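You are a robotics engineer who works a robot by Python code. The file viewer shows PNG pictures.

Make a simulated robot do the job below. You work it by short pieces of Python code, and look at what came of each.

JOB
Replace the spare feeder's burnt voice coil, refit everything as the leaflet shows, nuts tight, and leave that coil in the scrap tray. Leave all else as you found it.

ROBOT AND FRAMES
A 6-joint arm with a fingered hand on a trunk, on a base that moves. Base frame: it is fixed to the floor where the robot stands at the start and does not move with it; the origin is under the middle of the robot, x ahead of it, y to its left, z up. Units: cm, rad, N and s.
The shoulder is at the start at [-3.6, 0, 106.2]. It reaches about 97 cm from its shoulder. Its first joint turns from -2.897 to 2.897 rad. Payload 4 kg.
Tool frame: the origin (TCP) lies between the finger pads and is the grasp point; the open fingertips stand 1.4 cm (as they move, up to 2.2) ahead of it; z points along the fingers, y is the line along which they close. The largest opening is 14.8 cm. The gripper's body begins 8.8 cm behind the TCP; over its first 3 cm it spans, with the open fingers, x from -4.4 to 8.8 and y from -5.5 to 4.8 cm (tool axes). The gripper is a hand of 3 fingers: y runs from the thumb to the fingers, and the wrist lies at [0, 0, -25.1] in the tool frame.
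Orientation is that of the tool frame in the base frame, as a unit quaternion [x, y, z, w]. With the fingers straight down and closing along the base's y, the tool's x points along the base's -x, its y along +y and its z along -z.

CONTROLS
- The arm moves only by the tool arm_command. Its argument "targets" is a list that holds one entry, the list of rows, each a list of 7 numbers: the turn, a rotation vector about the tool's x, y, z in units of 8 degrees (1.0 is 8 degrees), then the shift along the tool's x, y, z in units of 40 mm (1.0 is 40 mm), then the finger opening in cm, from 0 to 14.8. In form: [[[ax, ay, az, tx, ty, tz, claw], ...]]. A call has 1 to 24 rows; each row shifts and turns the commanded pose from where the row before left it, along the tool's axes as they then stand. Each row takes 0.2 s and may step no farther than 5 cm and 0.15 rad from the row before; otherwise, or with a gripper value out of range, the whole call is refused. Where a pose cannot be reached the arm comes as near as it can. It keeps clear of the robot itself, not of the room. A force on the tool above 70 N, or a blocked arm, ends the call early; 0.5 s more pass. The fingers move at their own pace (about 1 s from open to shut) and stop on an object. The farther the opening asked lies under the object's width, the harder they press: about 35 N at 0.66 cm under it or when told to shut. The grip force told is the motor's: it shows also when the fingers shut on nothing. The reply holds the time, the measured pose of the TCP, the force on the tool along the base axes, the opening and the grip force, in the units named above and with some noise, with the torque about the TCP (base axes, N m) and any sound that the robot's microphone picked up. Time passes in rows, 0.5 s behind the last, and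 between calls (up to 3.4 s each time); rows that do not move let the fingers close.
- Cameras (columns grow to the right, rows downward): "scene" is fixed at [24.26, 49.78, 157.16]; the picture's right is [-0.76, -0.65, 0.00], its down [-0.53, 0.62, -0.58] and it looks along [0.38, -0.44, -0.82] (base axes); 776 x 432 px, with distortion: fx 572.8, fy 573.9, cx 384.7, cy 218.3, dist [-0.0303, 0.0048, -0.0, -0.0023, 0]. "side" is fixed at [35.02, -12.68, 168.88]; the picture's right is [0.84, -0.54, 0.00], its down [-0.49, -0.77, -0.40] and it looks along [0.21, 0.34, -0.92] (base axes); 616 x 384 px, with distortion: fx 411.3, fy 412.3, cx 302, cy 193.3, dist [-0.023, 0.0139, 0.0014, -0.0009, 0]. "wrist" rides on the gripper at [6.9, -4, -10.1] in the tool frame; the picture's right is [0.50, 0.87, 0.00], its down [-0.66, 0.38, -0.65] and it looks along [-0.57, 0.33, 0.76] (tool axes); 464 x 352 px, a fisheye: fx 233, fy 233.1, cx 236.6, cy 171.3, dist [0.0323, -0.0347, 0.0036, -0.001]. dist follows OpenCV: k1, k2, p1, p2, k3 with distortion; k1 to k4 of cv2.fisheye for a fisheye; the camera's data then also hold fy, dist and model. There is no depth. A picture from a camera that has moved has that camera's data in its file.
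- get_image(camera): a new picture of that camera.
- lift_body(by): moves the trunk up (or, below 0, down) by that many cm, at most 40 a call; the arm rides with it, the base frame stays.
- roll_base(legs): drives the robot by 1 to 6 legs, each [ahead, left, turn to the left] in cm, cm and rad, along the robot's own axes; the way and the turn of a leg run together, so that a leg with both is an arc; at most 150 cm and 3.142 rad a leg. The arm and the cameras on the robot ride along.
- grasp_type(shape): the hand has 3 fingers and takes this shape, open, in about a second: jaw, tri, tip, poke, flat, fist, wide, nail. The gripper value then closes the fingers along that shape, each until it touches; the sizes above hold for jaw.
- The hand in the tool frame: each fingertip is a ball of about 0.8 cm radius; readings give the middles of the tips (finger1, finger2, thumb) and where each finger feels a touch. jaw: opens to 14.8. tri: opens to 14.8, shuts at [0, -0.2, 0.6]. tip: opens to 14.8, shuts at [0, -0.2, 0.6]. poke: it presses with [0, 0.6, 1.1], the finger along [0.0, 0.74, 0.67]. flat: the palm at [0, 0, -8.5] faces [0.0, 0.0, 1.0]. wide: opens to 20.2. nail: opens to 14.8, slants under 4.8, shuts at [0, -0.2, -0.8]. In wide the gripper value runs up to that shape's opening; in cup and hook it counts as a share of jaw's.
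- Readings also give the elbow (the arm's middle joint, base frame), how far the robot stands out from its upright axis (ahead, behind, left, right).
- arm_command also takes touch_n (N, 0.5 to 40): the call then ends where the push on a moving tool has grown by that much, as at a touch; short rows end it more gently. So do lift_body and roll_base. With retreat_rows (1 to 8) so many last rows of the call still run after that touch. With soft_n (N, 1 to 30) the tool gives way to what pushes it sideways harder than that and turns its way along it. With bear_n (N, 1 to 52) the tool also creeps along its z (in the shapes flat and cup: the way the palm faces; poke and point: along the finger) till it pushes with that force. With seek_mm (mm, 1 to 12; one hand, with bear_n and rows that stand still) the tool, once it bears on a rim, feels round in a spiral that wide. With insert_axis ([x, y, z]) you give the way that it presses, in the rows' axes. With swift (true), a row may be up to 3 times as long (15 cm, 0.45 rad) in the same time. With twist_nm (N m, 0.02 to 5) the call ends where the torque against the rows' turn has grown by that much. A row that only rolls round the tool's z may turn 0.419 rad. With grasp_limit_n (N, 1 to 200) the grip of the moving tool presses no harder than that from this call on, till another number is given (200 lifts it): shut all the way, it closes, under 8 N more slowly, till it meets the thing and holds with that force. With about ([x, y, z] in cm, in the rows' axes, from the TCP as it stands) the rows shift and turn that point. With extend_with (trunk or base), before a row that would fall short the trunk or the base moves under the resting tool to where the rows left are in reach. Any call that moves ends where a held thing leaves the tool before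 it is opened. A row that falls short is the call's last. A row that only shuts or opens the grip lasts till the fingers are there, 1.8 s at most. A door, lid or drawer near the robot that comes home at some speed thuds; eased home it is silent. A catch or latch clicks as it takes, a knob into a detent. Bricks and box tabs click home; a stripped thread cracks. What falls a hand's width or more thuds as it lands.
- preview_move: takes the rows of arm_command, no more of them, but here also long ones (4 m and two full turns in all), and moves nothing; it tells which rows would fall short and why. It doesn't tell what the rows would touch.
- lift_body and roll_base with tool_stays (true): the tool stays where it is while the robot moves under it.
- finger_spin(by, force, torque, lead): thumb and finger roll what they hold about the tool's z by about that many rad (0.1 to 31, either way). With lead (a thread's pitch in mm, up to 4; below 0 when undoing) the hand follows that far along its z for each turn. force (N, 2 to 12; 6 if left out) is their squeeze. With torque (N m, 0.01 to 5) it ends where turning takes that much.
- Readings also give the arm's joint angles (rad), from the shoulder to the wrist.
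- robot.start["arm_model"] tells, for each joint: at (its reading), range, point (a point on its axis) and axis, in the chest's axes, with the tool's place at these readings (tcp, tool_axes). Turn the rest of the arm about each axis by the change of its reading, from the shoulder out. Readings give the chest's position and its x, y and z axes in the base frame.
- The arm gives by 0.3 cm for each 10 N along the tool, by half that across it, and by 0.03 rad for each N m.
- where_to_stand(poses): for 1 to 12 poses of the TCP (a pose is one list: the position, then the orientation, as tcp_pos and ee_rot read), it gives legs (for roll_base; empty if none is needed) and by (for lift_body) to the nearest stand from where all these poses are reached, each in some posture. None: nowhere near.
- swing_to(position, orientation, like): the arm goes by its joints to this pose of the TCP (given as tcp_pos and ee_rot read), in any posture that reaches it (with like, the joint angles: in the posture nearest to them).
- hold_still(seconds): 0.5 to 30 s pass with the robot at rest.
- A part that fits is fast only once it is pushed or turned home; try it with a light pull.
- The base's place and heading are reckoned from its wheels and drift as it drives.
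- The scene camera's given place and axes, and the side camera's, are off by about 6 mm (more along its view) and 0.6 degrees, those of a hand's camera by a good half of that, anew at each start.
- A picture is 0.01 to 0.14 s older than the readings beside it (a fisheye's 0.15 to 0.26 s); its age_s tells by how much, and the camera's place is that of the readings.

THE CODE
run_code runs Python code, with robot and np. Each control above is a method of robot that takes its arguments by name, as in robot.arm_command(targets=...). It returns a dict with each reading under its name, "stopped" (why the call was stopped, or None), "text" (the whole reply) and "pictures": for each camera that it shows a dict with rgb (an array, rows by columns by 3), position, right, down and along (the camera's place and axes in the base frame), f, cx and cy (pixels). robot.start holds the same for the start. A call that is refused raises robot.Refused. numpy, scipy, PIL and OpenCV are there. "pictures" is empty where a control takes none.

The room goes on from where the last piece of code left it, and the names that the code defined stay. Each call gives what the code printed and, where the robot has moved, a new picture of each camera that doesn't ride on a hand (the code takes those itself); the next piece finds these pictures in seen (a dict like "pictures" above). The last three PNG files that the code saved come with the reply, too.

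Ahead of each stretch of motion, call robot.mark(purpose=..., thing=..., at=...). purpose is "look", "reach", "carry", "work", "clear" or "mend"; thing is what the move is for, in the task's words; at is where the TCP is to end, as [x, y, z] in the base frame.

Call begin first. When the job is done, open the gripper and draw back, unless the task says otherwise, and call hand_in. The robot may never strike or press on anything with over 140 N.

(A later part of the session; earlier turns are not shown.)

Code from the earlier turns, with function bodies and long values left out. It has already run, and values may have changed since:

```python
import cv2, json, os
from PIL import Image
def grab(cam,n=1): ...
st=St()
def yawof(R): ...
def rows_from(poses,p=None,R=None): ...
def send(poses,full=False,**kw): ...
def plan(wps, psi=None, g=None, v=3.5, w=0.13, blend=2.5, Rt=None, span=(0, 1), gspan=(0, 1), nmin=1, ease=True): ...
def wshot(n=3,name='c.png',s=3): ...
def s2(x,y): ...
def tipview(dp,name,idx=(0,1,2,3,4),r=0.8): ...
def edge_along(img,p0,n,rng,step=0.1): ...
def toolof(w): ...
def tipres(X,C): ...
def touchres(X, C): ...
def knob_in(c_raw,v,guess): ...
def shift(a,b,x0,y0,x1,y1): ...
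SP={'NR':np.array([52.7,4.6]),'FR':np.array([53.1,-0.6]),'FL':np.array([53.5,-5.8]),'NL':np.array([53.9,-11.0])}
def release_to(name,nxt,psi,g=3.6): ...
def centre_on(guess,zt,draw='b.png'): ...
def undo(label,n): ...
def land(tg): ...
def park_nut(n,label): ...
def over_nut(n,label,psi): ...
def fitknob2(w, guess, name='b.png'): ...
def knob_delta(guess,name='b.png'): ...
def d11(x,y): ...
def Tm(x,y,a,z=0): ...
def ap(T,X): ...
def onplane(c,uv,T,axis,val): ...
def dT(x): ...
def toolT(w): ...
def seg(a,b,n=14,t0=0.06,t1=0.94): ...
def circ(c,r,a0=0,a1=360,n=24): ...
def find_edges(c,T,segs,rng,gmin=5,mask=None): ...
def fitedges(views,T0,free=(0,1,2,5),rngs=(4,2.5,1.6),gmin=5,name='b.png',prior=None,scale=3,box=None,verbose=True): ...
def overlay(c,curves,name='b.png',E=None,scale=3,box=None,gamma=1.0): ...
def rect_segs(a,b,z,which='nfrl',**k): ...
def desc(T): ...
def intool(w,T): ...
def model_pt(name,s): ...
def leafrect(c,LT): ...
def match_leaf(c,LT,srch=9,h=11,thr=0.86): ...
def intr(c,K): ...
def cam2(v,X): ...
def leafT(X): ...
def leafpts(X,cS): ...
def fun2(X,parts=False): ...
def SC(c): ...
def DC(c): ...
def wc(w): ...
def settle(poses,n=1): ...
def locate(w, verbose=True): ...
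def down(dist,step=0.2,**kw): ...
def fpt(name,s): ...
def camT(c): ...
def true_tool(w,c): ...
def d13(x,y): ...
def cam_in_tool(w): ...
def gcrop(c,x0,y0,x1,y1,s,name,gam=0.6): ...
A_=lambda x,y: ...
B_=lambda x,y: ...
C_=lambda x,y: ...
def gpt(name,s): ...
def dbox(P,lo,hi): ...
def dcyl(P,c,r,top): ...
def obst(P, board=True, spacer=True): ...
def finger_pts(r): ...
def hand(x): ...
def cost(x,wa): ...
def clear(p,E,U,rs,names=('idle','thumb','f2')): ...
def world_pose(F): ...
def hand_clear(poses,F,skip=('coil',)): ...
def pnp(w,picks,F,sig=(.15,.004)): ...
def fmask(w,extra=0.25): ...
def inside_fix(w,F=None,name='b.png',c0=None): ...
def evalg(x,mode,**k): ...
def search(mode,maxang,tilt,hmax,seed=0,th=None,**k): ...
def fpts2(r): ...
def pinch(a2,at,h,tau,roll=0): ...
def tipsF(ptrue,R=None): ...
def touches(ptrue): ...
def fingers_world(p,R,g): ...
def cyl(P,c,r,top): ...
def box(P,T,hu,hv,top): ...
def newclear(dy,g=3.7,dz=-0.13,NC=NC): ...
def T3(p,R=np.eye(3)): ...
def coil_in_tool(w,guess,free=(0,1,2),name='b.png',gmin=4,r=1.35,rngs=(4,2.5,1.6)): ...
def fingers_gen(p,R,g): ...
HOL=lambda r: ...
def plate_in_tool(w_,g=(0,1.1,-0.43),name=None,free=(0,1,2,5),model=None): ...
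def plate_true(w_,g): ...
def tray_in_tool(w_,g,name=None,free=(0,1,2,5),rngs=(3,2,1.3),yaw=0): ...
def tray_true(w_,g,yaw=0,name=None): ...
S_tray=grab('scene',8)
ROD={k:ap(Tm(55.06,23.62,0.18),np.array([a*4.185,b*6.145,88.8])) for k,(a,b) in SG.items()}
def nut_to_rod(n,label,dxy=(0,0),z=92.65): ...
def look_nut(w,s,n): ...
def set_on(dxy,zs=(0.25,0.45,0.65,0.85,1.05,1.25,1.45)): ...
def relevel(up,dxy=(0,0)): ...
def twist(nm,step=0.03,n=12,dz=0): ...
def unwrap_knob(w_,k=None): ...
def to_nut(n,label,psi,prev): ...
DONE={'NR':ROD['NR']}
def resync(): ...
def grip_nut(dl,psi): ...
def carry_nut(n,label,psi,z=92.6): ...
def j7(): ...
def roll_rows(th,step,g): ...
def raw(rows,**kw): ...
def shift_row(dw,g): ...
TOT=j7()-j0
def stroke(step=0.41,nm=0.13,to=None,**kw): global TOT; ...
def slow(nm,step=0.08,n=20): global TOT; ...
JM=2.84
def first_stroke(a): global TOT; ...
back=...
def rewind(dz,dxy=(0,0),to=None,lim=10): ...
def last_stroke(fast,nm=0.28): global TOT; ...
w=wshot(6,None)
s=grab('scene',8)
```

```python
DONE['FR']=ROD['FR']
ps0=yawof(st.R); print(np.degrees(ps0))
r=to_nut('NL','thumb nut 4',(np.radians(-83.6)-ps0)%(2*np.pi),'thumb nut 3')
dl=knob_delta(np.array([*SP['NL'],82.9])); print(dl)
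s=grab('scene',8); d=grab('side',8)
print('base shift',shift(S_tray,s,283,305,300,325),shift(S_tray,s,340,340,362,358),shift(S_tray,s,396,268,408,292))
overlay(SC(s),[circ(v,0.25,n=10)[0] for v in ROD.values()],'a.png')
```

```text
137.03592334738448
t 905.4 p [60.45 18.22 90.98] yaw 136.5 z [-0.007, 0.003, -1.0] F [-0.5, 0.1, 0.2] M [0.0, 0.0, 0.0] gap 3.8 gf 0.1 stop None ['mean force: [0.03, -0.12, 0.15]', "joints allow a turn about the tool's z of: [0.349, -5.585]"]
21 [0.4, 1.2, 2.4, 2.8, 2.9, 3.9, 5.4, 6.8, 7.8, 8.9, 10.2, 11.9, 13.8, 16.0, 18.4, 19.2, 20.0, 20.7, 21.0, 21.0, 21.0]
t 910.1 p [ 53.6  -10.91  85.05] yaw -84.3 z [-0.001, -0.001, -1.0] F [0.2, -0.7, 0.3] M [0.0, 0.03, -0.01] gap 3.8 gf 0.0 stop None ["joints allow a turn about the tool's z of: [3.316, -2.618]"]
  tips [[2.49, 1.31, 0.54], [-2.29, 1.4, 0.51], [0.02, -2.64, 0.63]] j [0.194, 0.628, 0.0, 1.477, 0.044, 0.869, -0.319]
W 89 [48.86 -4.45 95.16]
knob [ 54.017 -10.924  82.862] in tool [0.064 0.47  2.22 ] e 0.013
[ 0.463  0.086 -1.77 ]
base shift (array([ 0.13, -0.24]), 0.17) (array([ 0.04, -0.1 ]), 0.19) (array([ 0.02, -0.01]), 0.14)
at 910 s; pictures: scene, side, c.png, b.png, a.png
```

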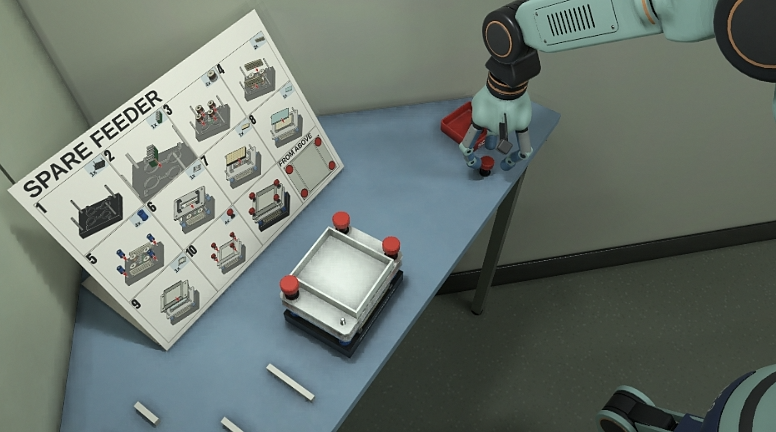

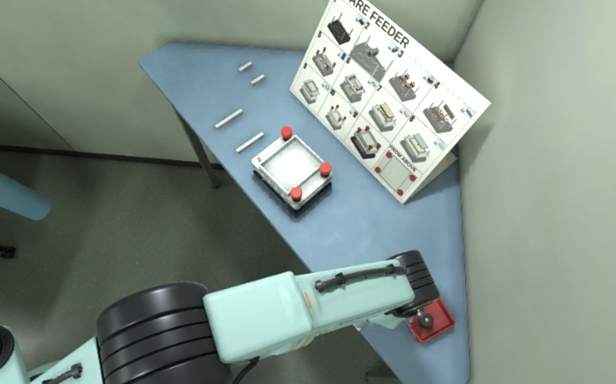

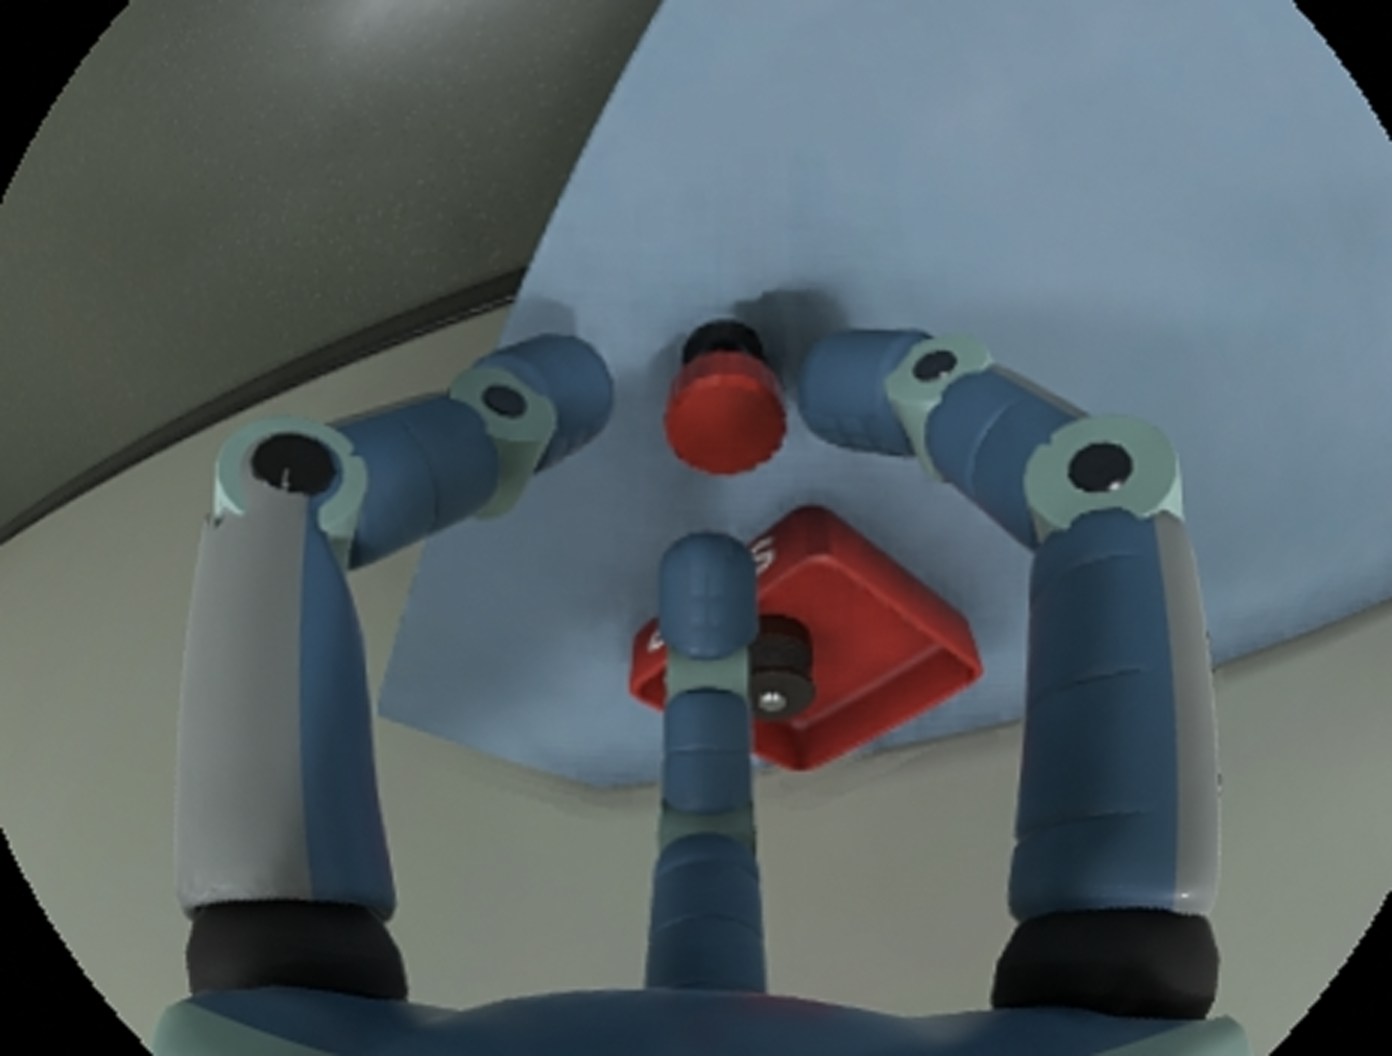

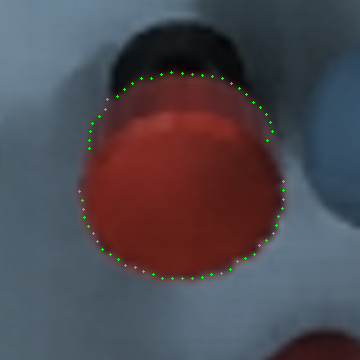

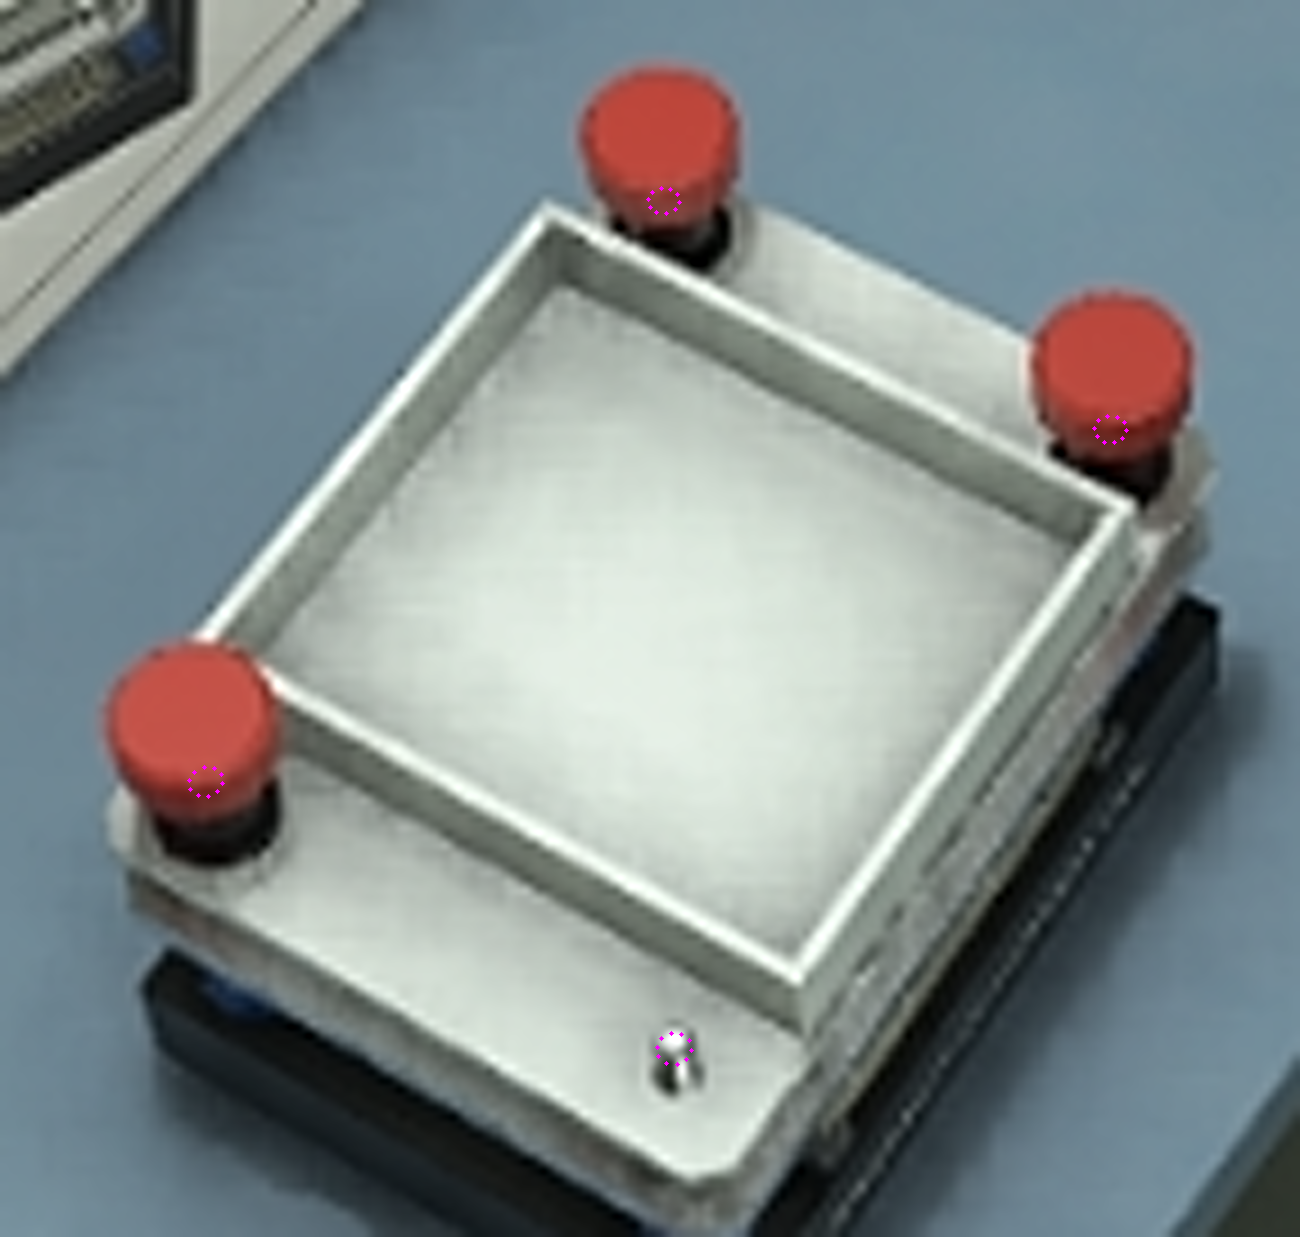

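```python
resync()
if grip_nut(dl+np.array([0.04,-0.07,0.1]),np.radians(-83.6)):
    r=carry_nut('NL','thumb nut 4',np.radians(66))
    w=wshot(6,'c.png',3); s=grab('scene',8); c,Tt=look_nut(w,s,'NL')
```

```text
t 911.4 p [ 54.04 -10.83  83.22] yaw -83.4 z [-0.0, 0.003, -1.0] F [0.4, -0.1, 0.4] M [0.0, 0.04, 0.0] gap 3.8 gf 0.0 stop None ["joints allow a turn about the tool's z of: [3.316, -2.618]"]
t 912.7 p [ 54.03 -10.82  83.26] yaw -83.4 z [-0.0, 0.003, -1.0] F [-0.8, 0.6, -0.4] M [-0.01, -0.01, 0.03] gap 2.09 gf 7.9 stop None ['mean force: [-0.05, -0.13, 0.06]', 'touch: [[0.99, 0.66, 0.58], [-1.05, 0.69, 0.61], [0.02, -1.2, 0.54]]', "joints allow a turn about the tool's z of: [3.316, -2.618]"]
  tips [[1.51, 1.03, 0.47], [-1.6, 0.9, 0.58], [0.0, -1.74, 0.55]] j [0.192, 0.665, 0.0, 1.463, 0.051, 0.845, -0.337]
25 nut clear 0.97 fingers clear 3.15
t 918.5 p [49.65 29.   92.71] yaw 66.2 z [0.005, 0.003, -1.0] F [0.1, 0.2, 0.0] M [-0.01, -0.01, -0.02] gap 2.1 gf 9.0 stop None ['touch: [[0.98, 0.71, 0.54], [-1.09, 0.74, 0.62], [0.03, -1.22, 0.51]]', "joints allow a turn about the tool's z of: [5.061, -0.698]"]
  tips [[1.51, 1.03, 0.47], [-1.6, 0.9, 0.58], [0.0, -1.74, 0.55]] j [-0.52, 0.599, 0.0, 1.314, -0.096, 1.072, -2.168]
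W 90 [ 50.46  20.91 102.84]
leaflet 20 shift [ 0.01  -0.076  0.07 ] [-0.007 -0.     0.004]
true tool pos [49.65 28.97 92.91] yaw 65.99 pitch -0.59 roll 0.12
at 919 s; pictures: scene, side, c.png, b.png
```

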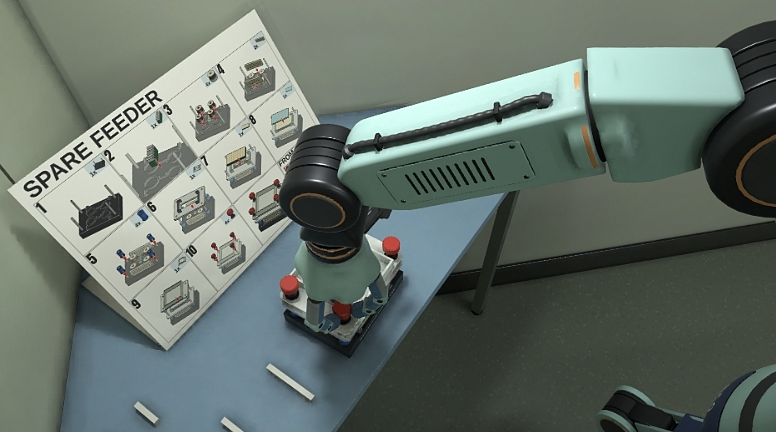

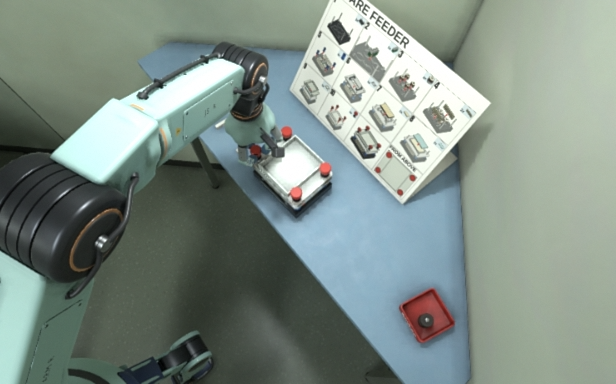

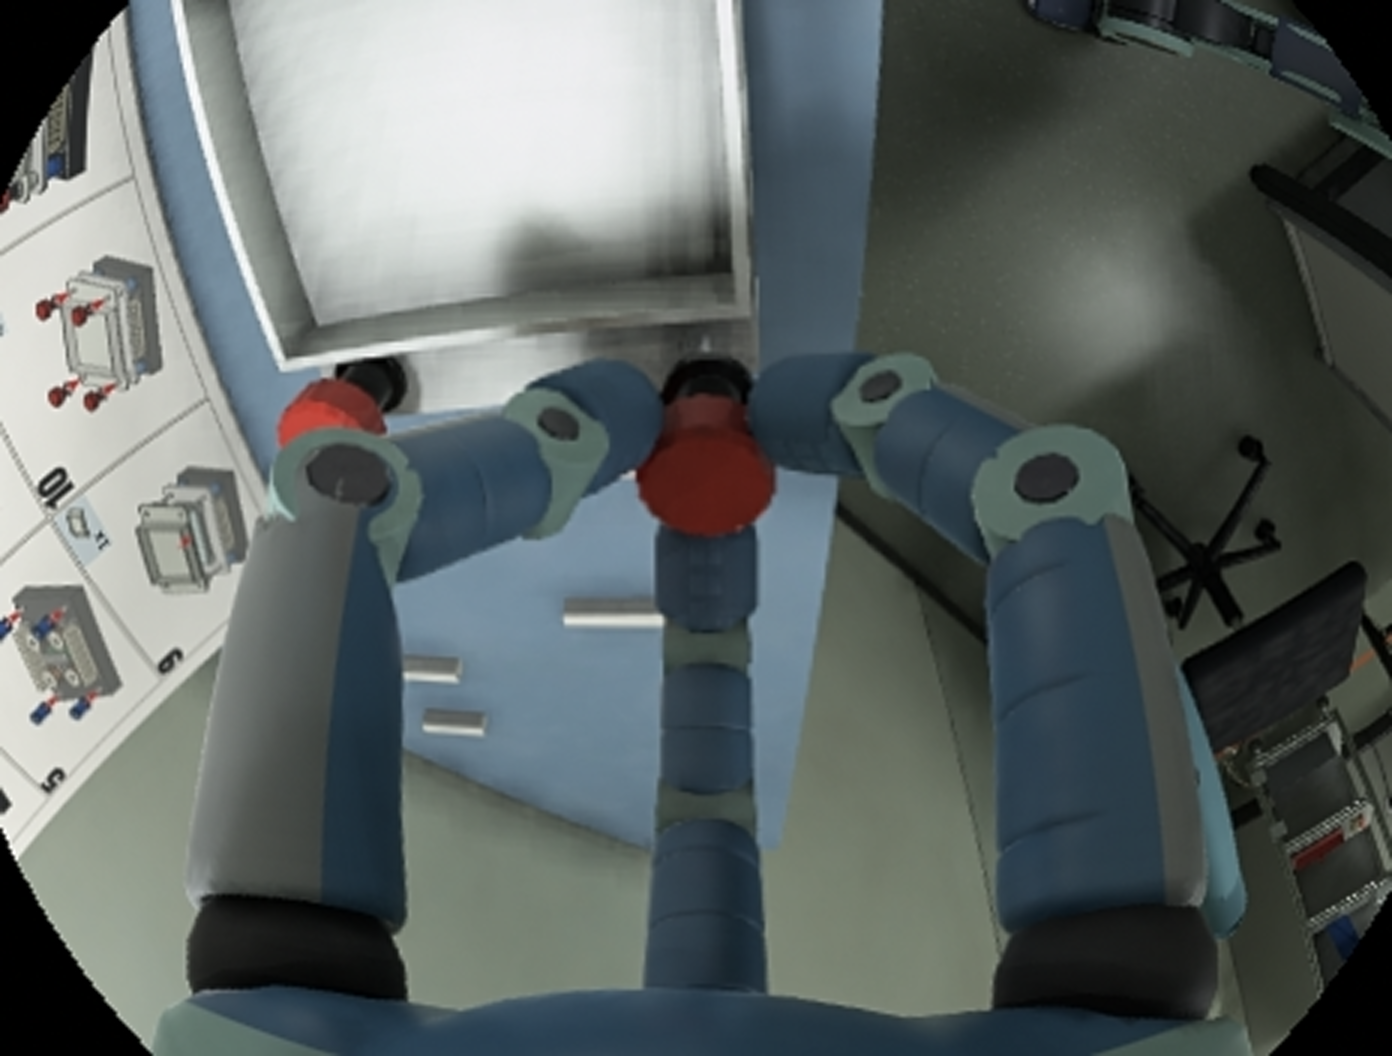

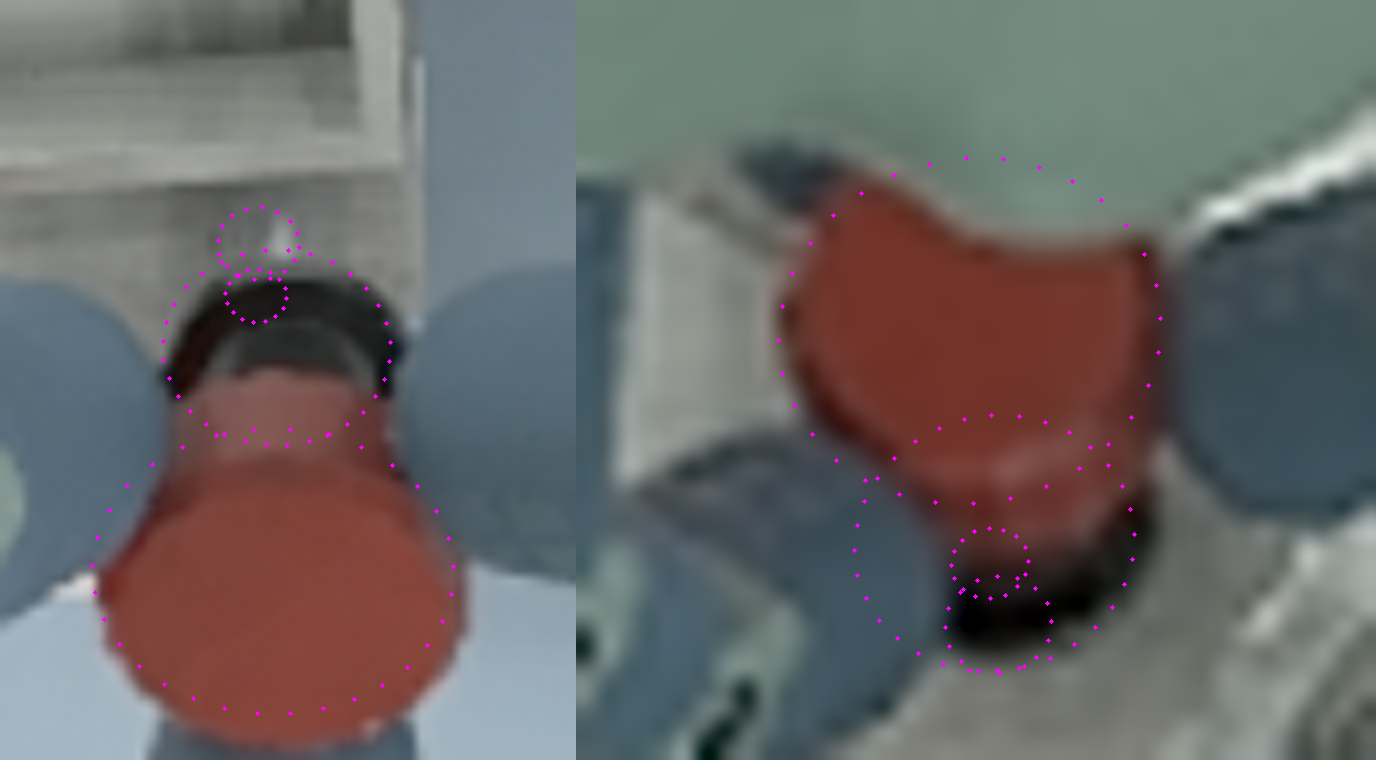

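```python
r=set_on((0.22,-0.02),zs=(0.15,0.4,0.6,0.8,1.0,1.2,1.4,1.6))
w=wshot(6,None); s=grab('scene',8); c,Tt=look_nut(w,s,'NL')
print(st.p)
```

```text
t 920.4 p [50.   28.88 91.32] yaw 66.2 z [0.005, 0.003, -1.0] F [-0.1, -0.2, 2.6] M [0.0, 0.0, 0.01] gap 2.09 gf 9.1 stop None ['touch: [[1.03, 0.67, 0.61], [-1.08, 0.72, 0.6], [-0.1, -1.11, 0.44]]', "joints allow a turn about the tool's z of: [5.061, -0.698]"]
  tips [[1.51, 0.84, 0.54], [-1.6, 0.9, 0.58], [0.0, -1.74, 0.55]] j [-0.515, 0.621, 0.0, 1.318, -0.098, 1.045, -2.169]
W 91 [ 50.71  20.96 101.34]
leaflet 16 shift [ 0.031 -0.156  0.041] [-0.001 -0.002  0.002]
true tool pos [49.94 28.88 91.33] yaw 66.02 pitch -0.32 roll -0.17
[50.062 28.896 91.   ]
at 920 s; pictures: scene, side, b.png
```

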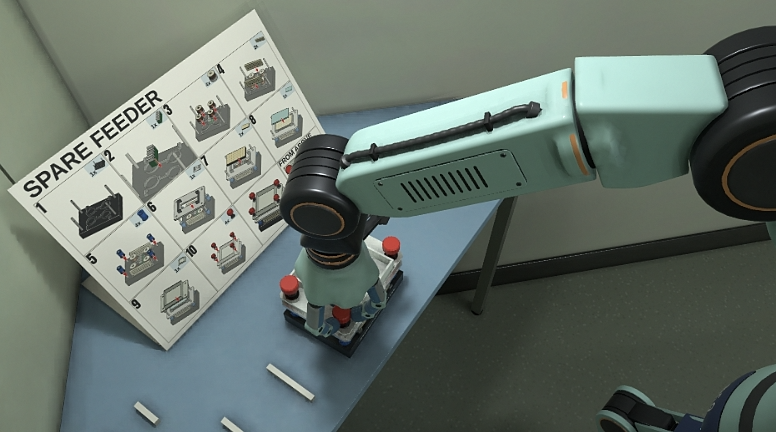

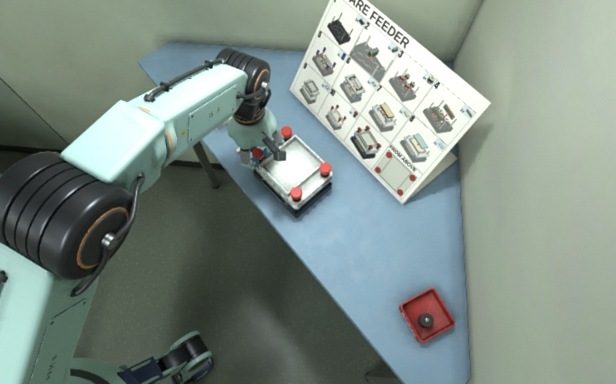

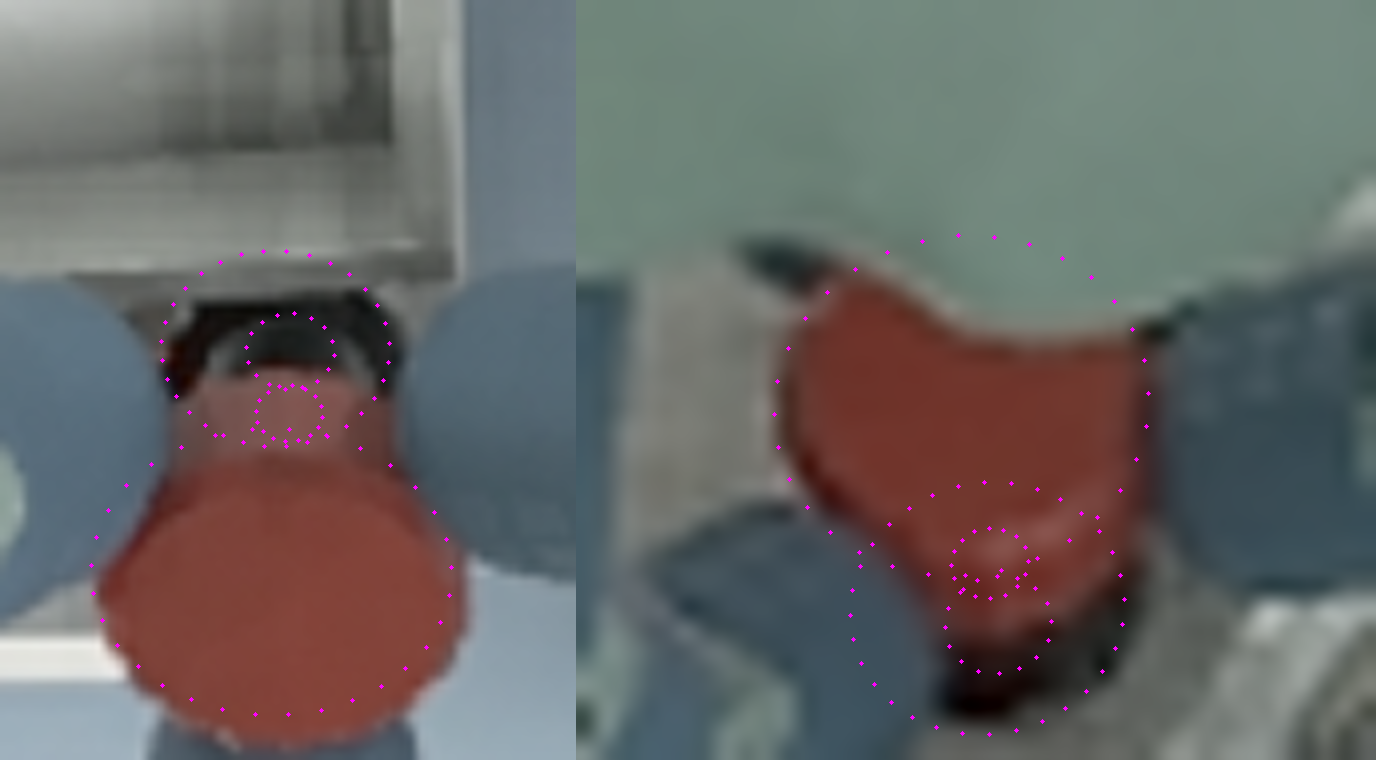

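```python
robot.mark(purpose='work',thing='thumb nut 4',at=[*ROD['NL'][:2],91.2])
r,back=first_stroke((-0.05,0.1)); print(back,st.p)
if not r['stopped'] and np.hypot(*r['ft_force'][:2])<4:
    for i,(dz,dxy,lim,step) in enumerate([(-0.08,back[:2],10,0.41),(0,(0,0),10,0.41),(0.06,(0,0),10,0.41)]):
        rewind(dz,dxy,lim=lim); r=stroke(step,0.14)
        if r['stopped'] or np.hypot(*r['ft_force'][:2])>5: break
w=wshot(6,None); s=grab('scene',8); c,Tt=look_nut(w,s,'NL')
```

```text
t 924.4 p [50.09, 29.01, 91.24] j7 2.838 F [0.7, 0.2, 1.0] M [0.0, -0.01, 0.06] gap 2.18 gf 9.9 [[1.08, 0.67, 0.66], [-1.17, 0.67, 0.64], [0.02, -1.23, 0.49]] | None []
5.007
[-0.103 -0.043 -0.   ] [50.095 29.026 90.95 ]
t 929.8 p [49.84, 28.93, 91.17] j7 -2.843 F [-0.2, 0.1, -0.2] M [-0.01, 0.01, 0.02] gap 2.1 gf 7.1 [[1.11, 0.59, 0.59], [-1.16, 0.51, 0.57], [-0.12, -1.27, 0.63]] | None []
t 933.6 p [49.87, 28.89, 91.13] j7 2.845 F [-1.2, -0.8, -2.2] M [-0.01, -0.03, 0.01] gap 2.03 gf 10.0 [[1.06, 0.62, 0.63], [-1.11, 0.47, 0.62], [0.03, -1.33, 0.58]] | None []
   turned in all 10.70 rad
t 939.1 p [49.91, 29.05, 91.27] j7 -2.834 F [1.4, 0.2, -0.1] M [-0.02, -0.01, 0.01] gap 1.93 gf 7.2 [[1.16, 0.57, 0.55], [-0.98, 0.61, 0.62], [0.12, -1.32, 0.56]] | None []
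t 942.4 p [49.98, 28.96, 91.29] j7 2.836 F [-0.9, 1.3, -0.5] M [-0.02, 0.0, 0.02] gap 2.0 gf 10.5 [[1.13, 0.58, 0.65], [-0.94, 0.63, 0.49], [0.04, -1.18, 0.61]] | None []
   turned in all 16.37 rad
t 947.7 p [50.0, 28.95, 91.29] j7 -2.841 F [0.9, -0.4, -0.2] M [-0.01, -0.04, -0.04] gap 1.93 gf 7.3 [[0.98, 0.72, 0.65], [-1.11, 0.54, 0.61], [-0.03, -1.28, 0.65]] | None []
t 951.2 p [50.01, 28.96, 91.24] j7 2.838 F [0.9, -1.7, 0.1] M [-0.04, -0.05, 0.03] gap 1.84 gf 9.4 [[1.11, 0.76, 0.58], [-0.94, 0.73, 0.53], [0.02, -1.1, 0.58]] | None []
   turned in all 22.04 rad
W 92 [ 57.59  27.51 101.36]
leaflet: too few 0
true tool pos [49.63 29.09 91.31] yaw 139.14 pitch -0.29 roll -0.13
at 951 s; pictures: scene, side, b.png
```

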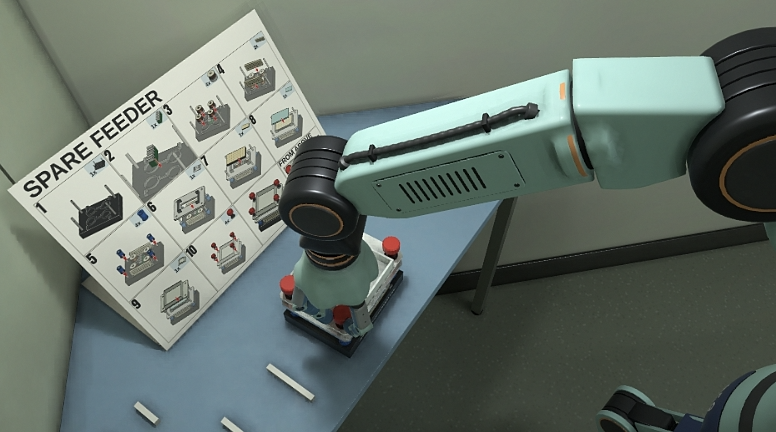

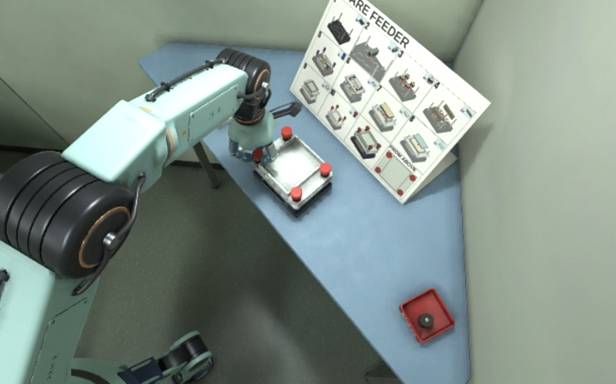

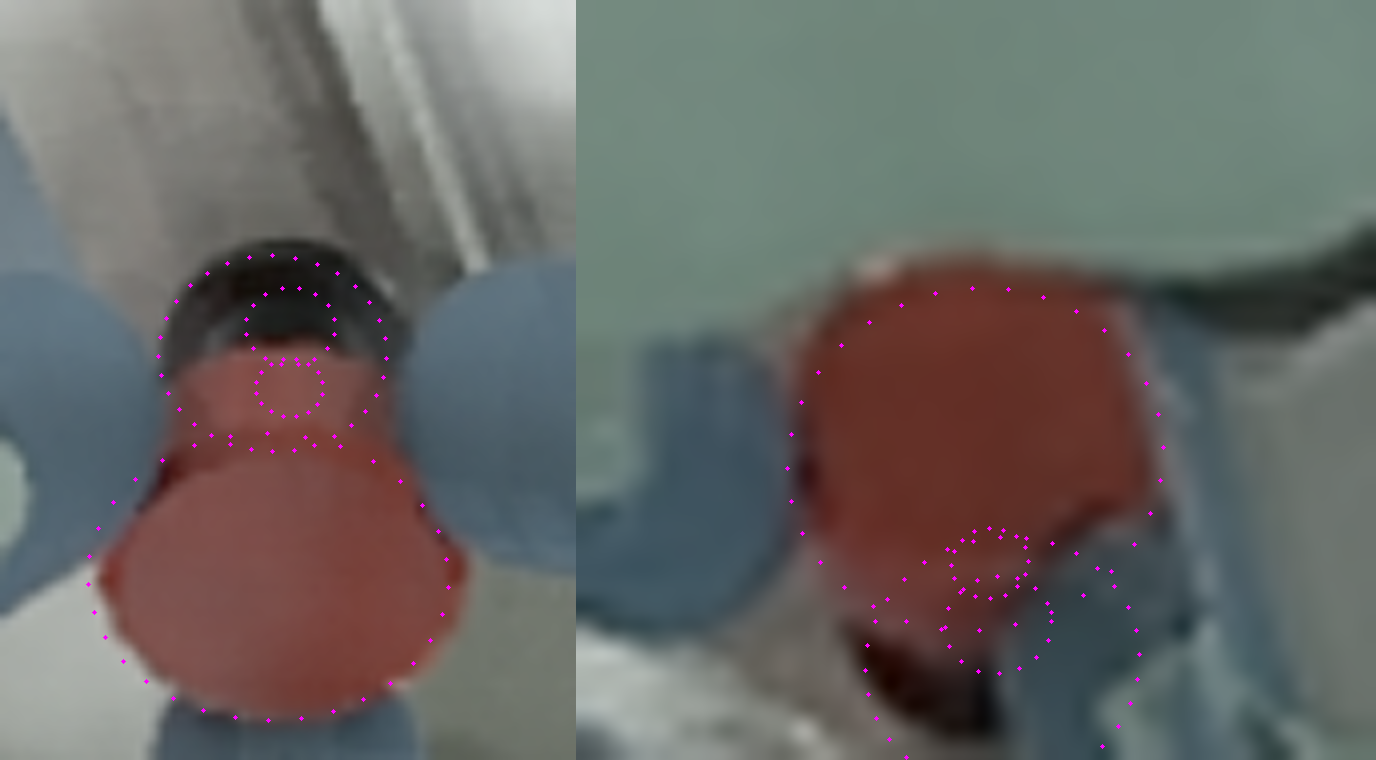

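```python
rewind(0.1,lim=18); r=last_stroke(4.2,0.3)
if r['stopped'] and r['moment'][2]<0.33 and j7()<2.76: r=slow(0.07,0.03,7)
w=wshot(6,None); s=grab('scene',8); c,Tt=look_nut(w,s,'NL')
```

```text
t 956.9 p [50.01, 28.97, 91.18] j7 -2.843 F [1.8, 1.1, -0.5] M [-0.01, -0.02, 0.01] gap 1.93 gf 13.9 [[1.13, 0.58, 0.58], [-1.02, 0.6, 0.6], [0.09, -1.28, 0.66]] | None []
t 962.2 p [49.9, 28.97, 91.03] j7 2.416 F [-0.3, -0.7, 0.0] M [0.02, -0.02, 0.31] gap 1.97 gf 18.1 [[1.33, 0.59, 0.61], [-0.82, 0.82, 0.49], [0.04, -1.25, 0.62]] | stopped in row 22: the torque grew by the amount asked; the commanded pose is now the measured one []
   turned in all 27.30 rad
t 963.1 p [49.92, 28.97, 91.03] j7 2.423 F [-0.2, 0.1, -0.3] M [-0.01, -0.03, 0.41] gap 1.97 gf 17.6 [[1.23, 0.53, 0.58], [-0.95, 0.58, 0.53], [0.06, -1.18, 0.62]] | stopped in row 2: the torque grew by the amount asked; the commanded pose is now the measured one []
   turned in all 27.31 rad
W 93 [ 57.41  30.74 101.07]
leaflet: too few 0
true tool pos [49.54 28.91 90.98] yaw 163.20 pitch -0.02 roll -0.11
at 963 s; pictures: scene, side, b.png
```

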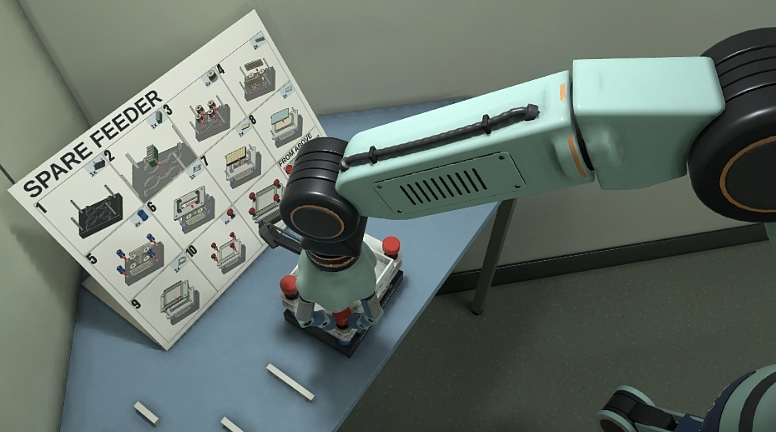

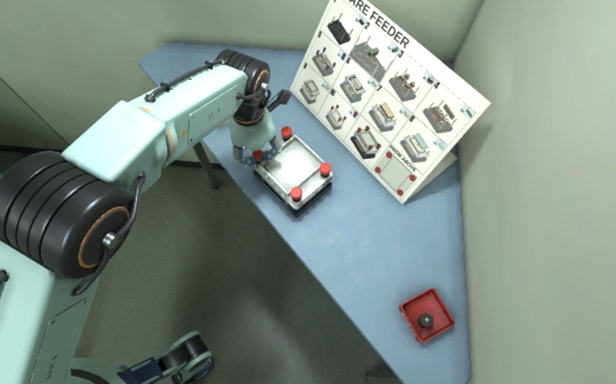

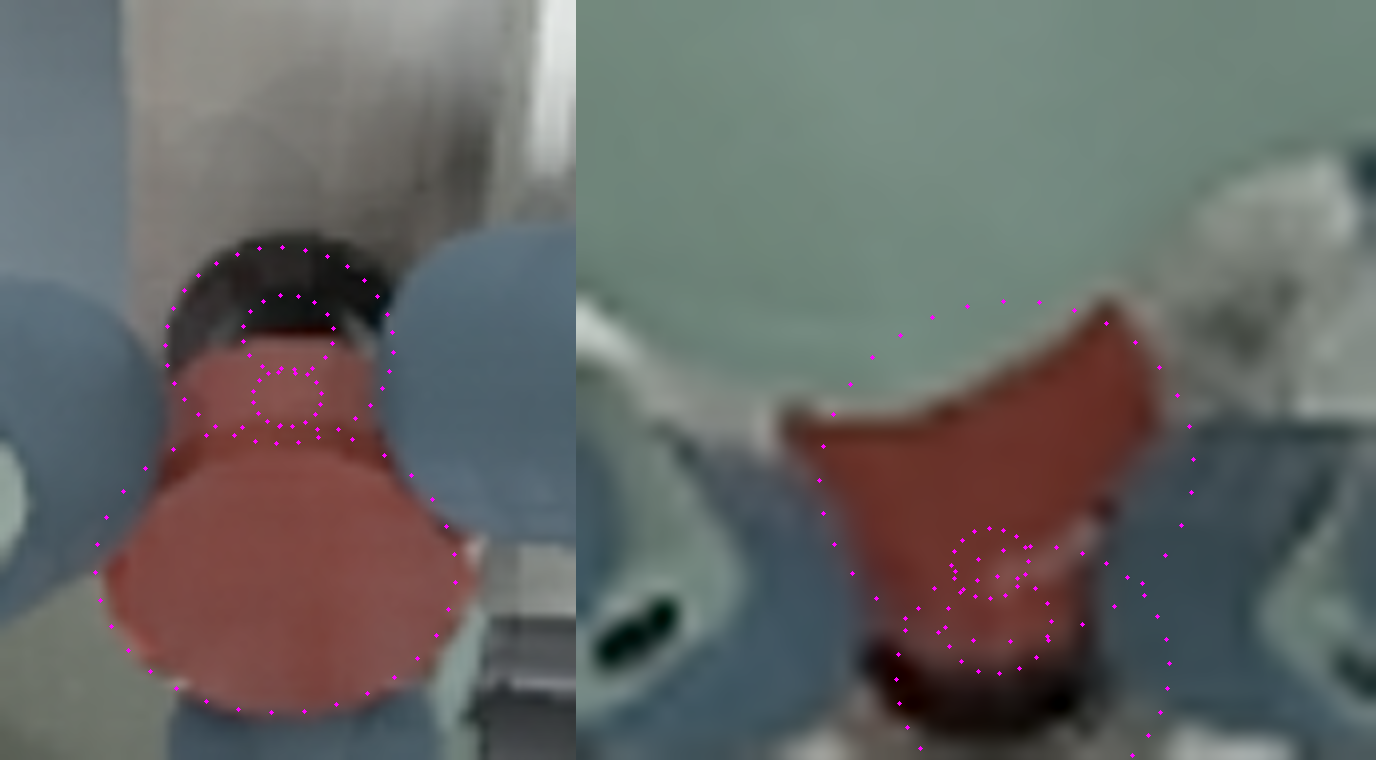

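```python
end=np.array([37.0,21.0,104.0])
robot.mark(purpose='clear',thing='thumb nut 4',at=list(end))
send([(st.p.copy(),st.R,3.8)])
p=st.p.copy()
poses=plan([[p[0],p[1],99.0],end],g=12.0,v=3.6,blend=4.0,gspan=(0.3,0.9))
print(robot.preview_move(targets=[rows_from(poses)])['text'])
r=send(poses,full=True,grasp_limit_n=200)
s=grab('scene',8); d=grab('side',8)
s0=robot.start['pictures']['scene']; d0=robot.start['pictures']['side']
def pair(a,b,box,sc,name):
    x0,y0,x1,y1=box; Image.fromarray(cv2.resize(np.hstack([a['rgb'][y0:y1,x0:x1],b['rgb'][y0:y1,x0:x1]]),None,fx=sc,fy=sc,interpolation=cv2.INTER_CUBIC)).save(name)
pair(s0,s,(265,195,435,370),4.2,'a.png'); pair(d0,d,(190,50,475,360),2.6,'b.png'); pair(s0,s,(110,80,570,432),1.6,'c.png')
```

```text
t 964.9 p [49.84 29.03 90.89] yaw 162.5 z [-0.002, 0.002, -1.0] F [1.0, -0.5, 0.7] M [-0.02, -0.02, -0.01] gap 3.81 gf 0.1 stop None ['mean force: [0.15, 0.08, 0.16]', "joints allow a turn about the tool's z of: [0.524, -5.411]"]
every row is in reach
fingertips at the last pose, as now bent (base frame): [[38.7, 19.1, 103.3], [34.1, 20.5, 103.3], [37.7, 23.7, 103.3]]
t 967.2 p [ 36.83  21.05 103.81] yaw 162.5 z [-0.001, 0.004, -1.0] F [0.0, -0.7, 0.3] M [0.01, 0.04, -0.02] gap 11.8 gf 0.0 stop None ["joints allow a turn about the tool's z of: [0.524, -5.411]"]
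  tips [[5.8, 3.43, 0.67], [-5.91, 3.38, 0.57], [0.1, -6.82, 0.58]] j [-0.529, 0.103, 0.0, 1.791, -0.094, 1.096, 2.44]
at 967 s; pictures: scene, side, a.png, b.png, c.png
```

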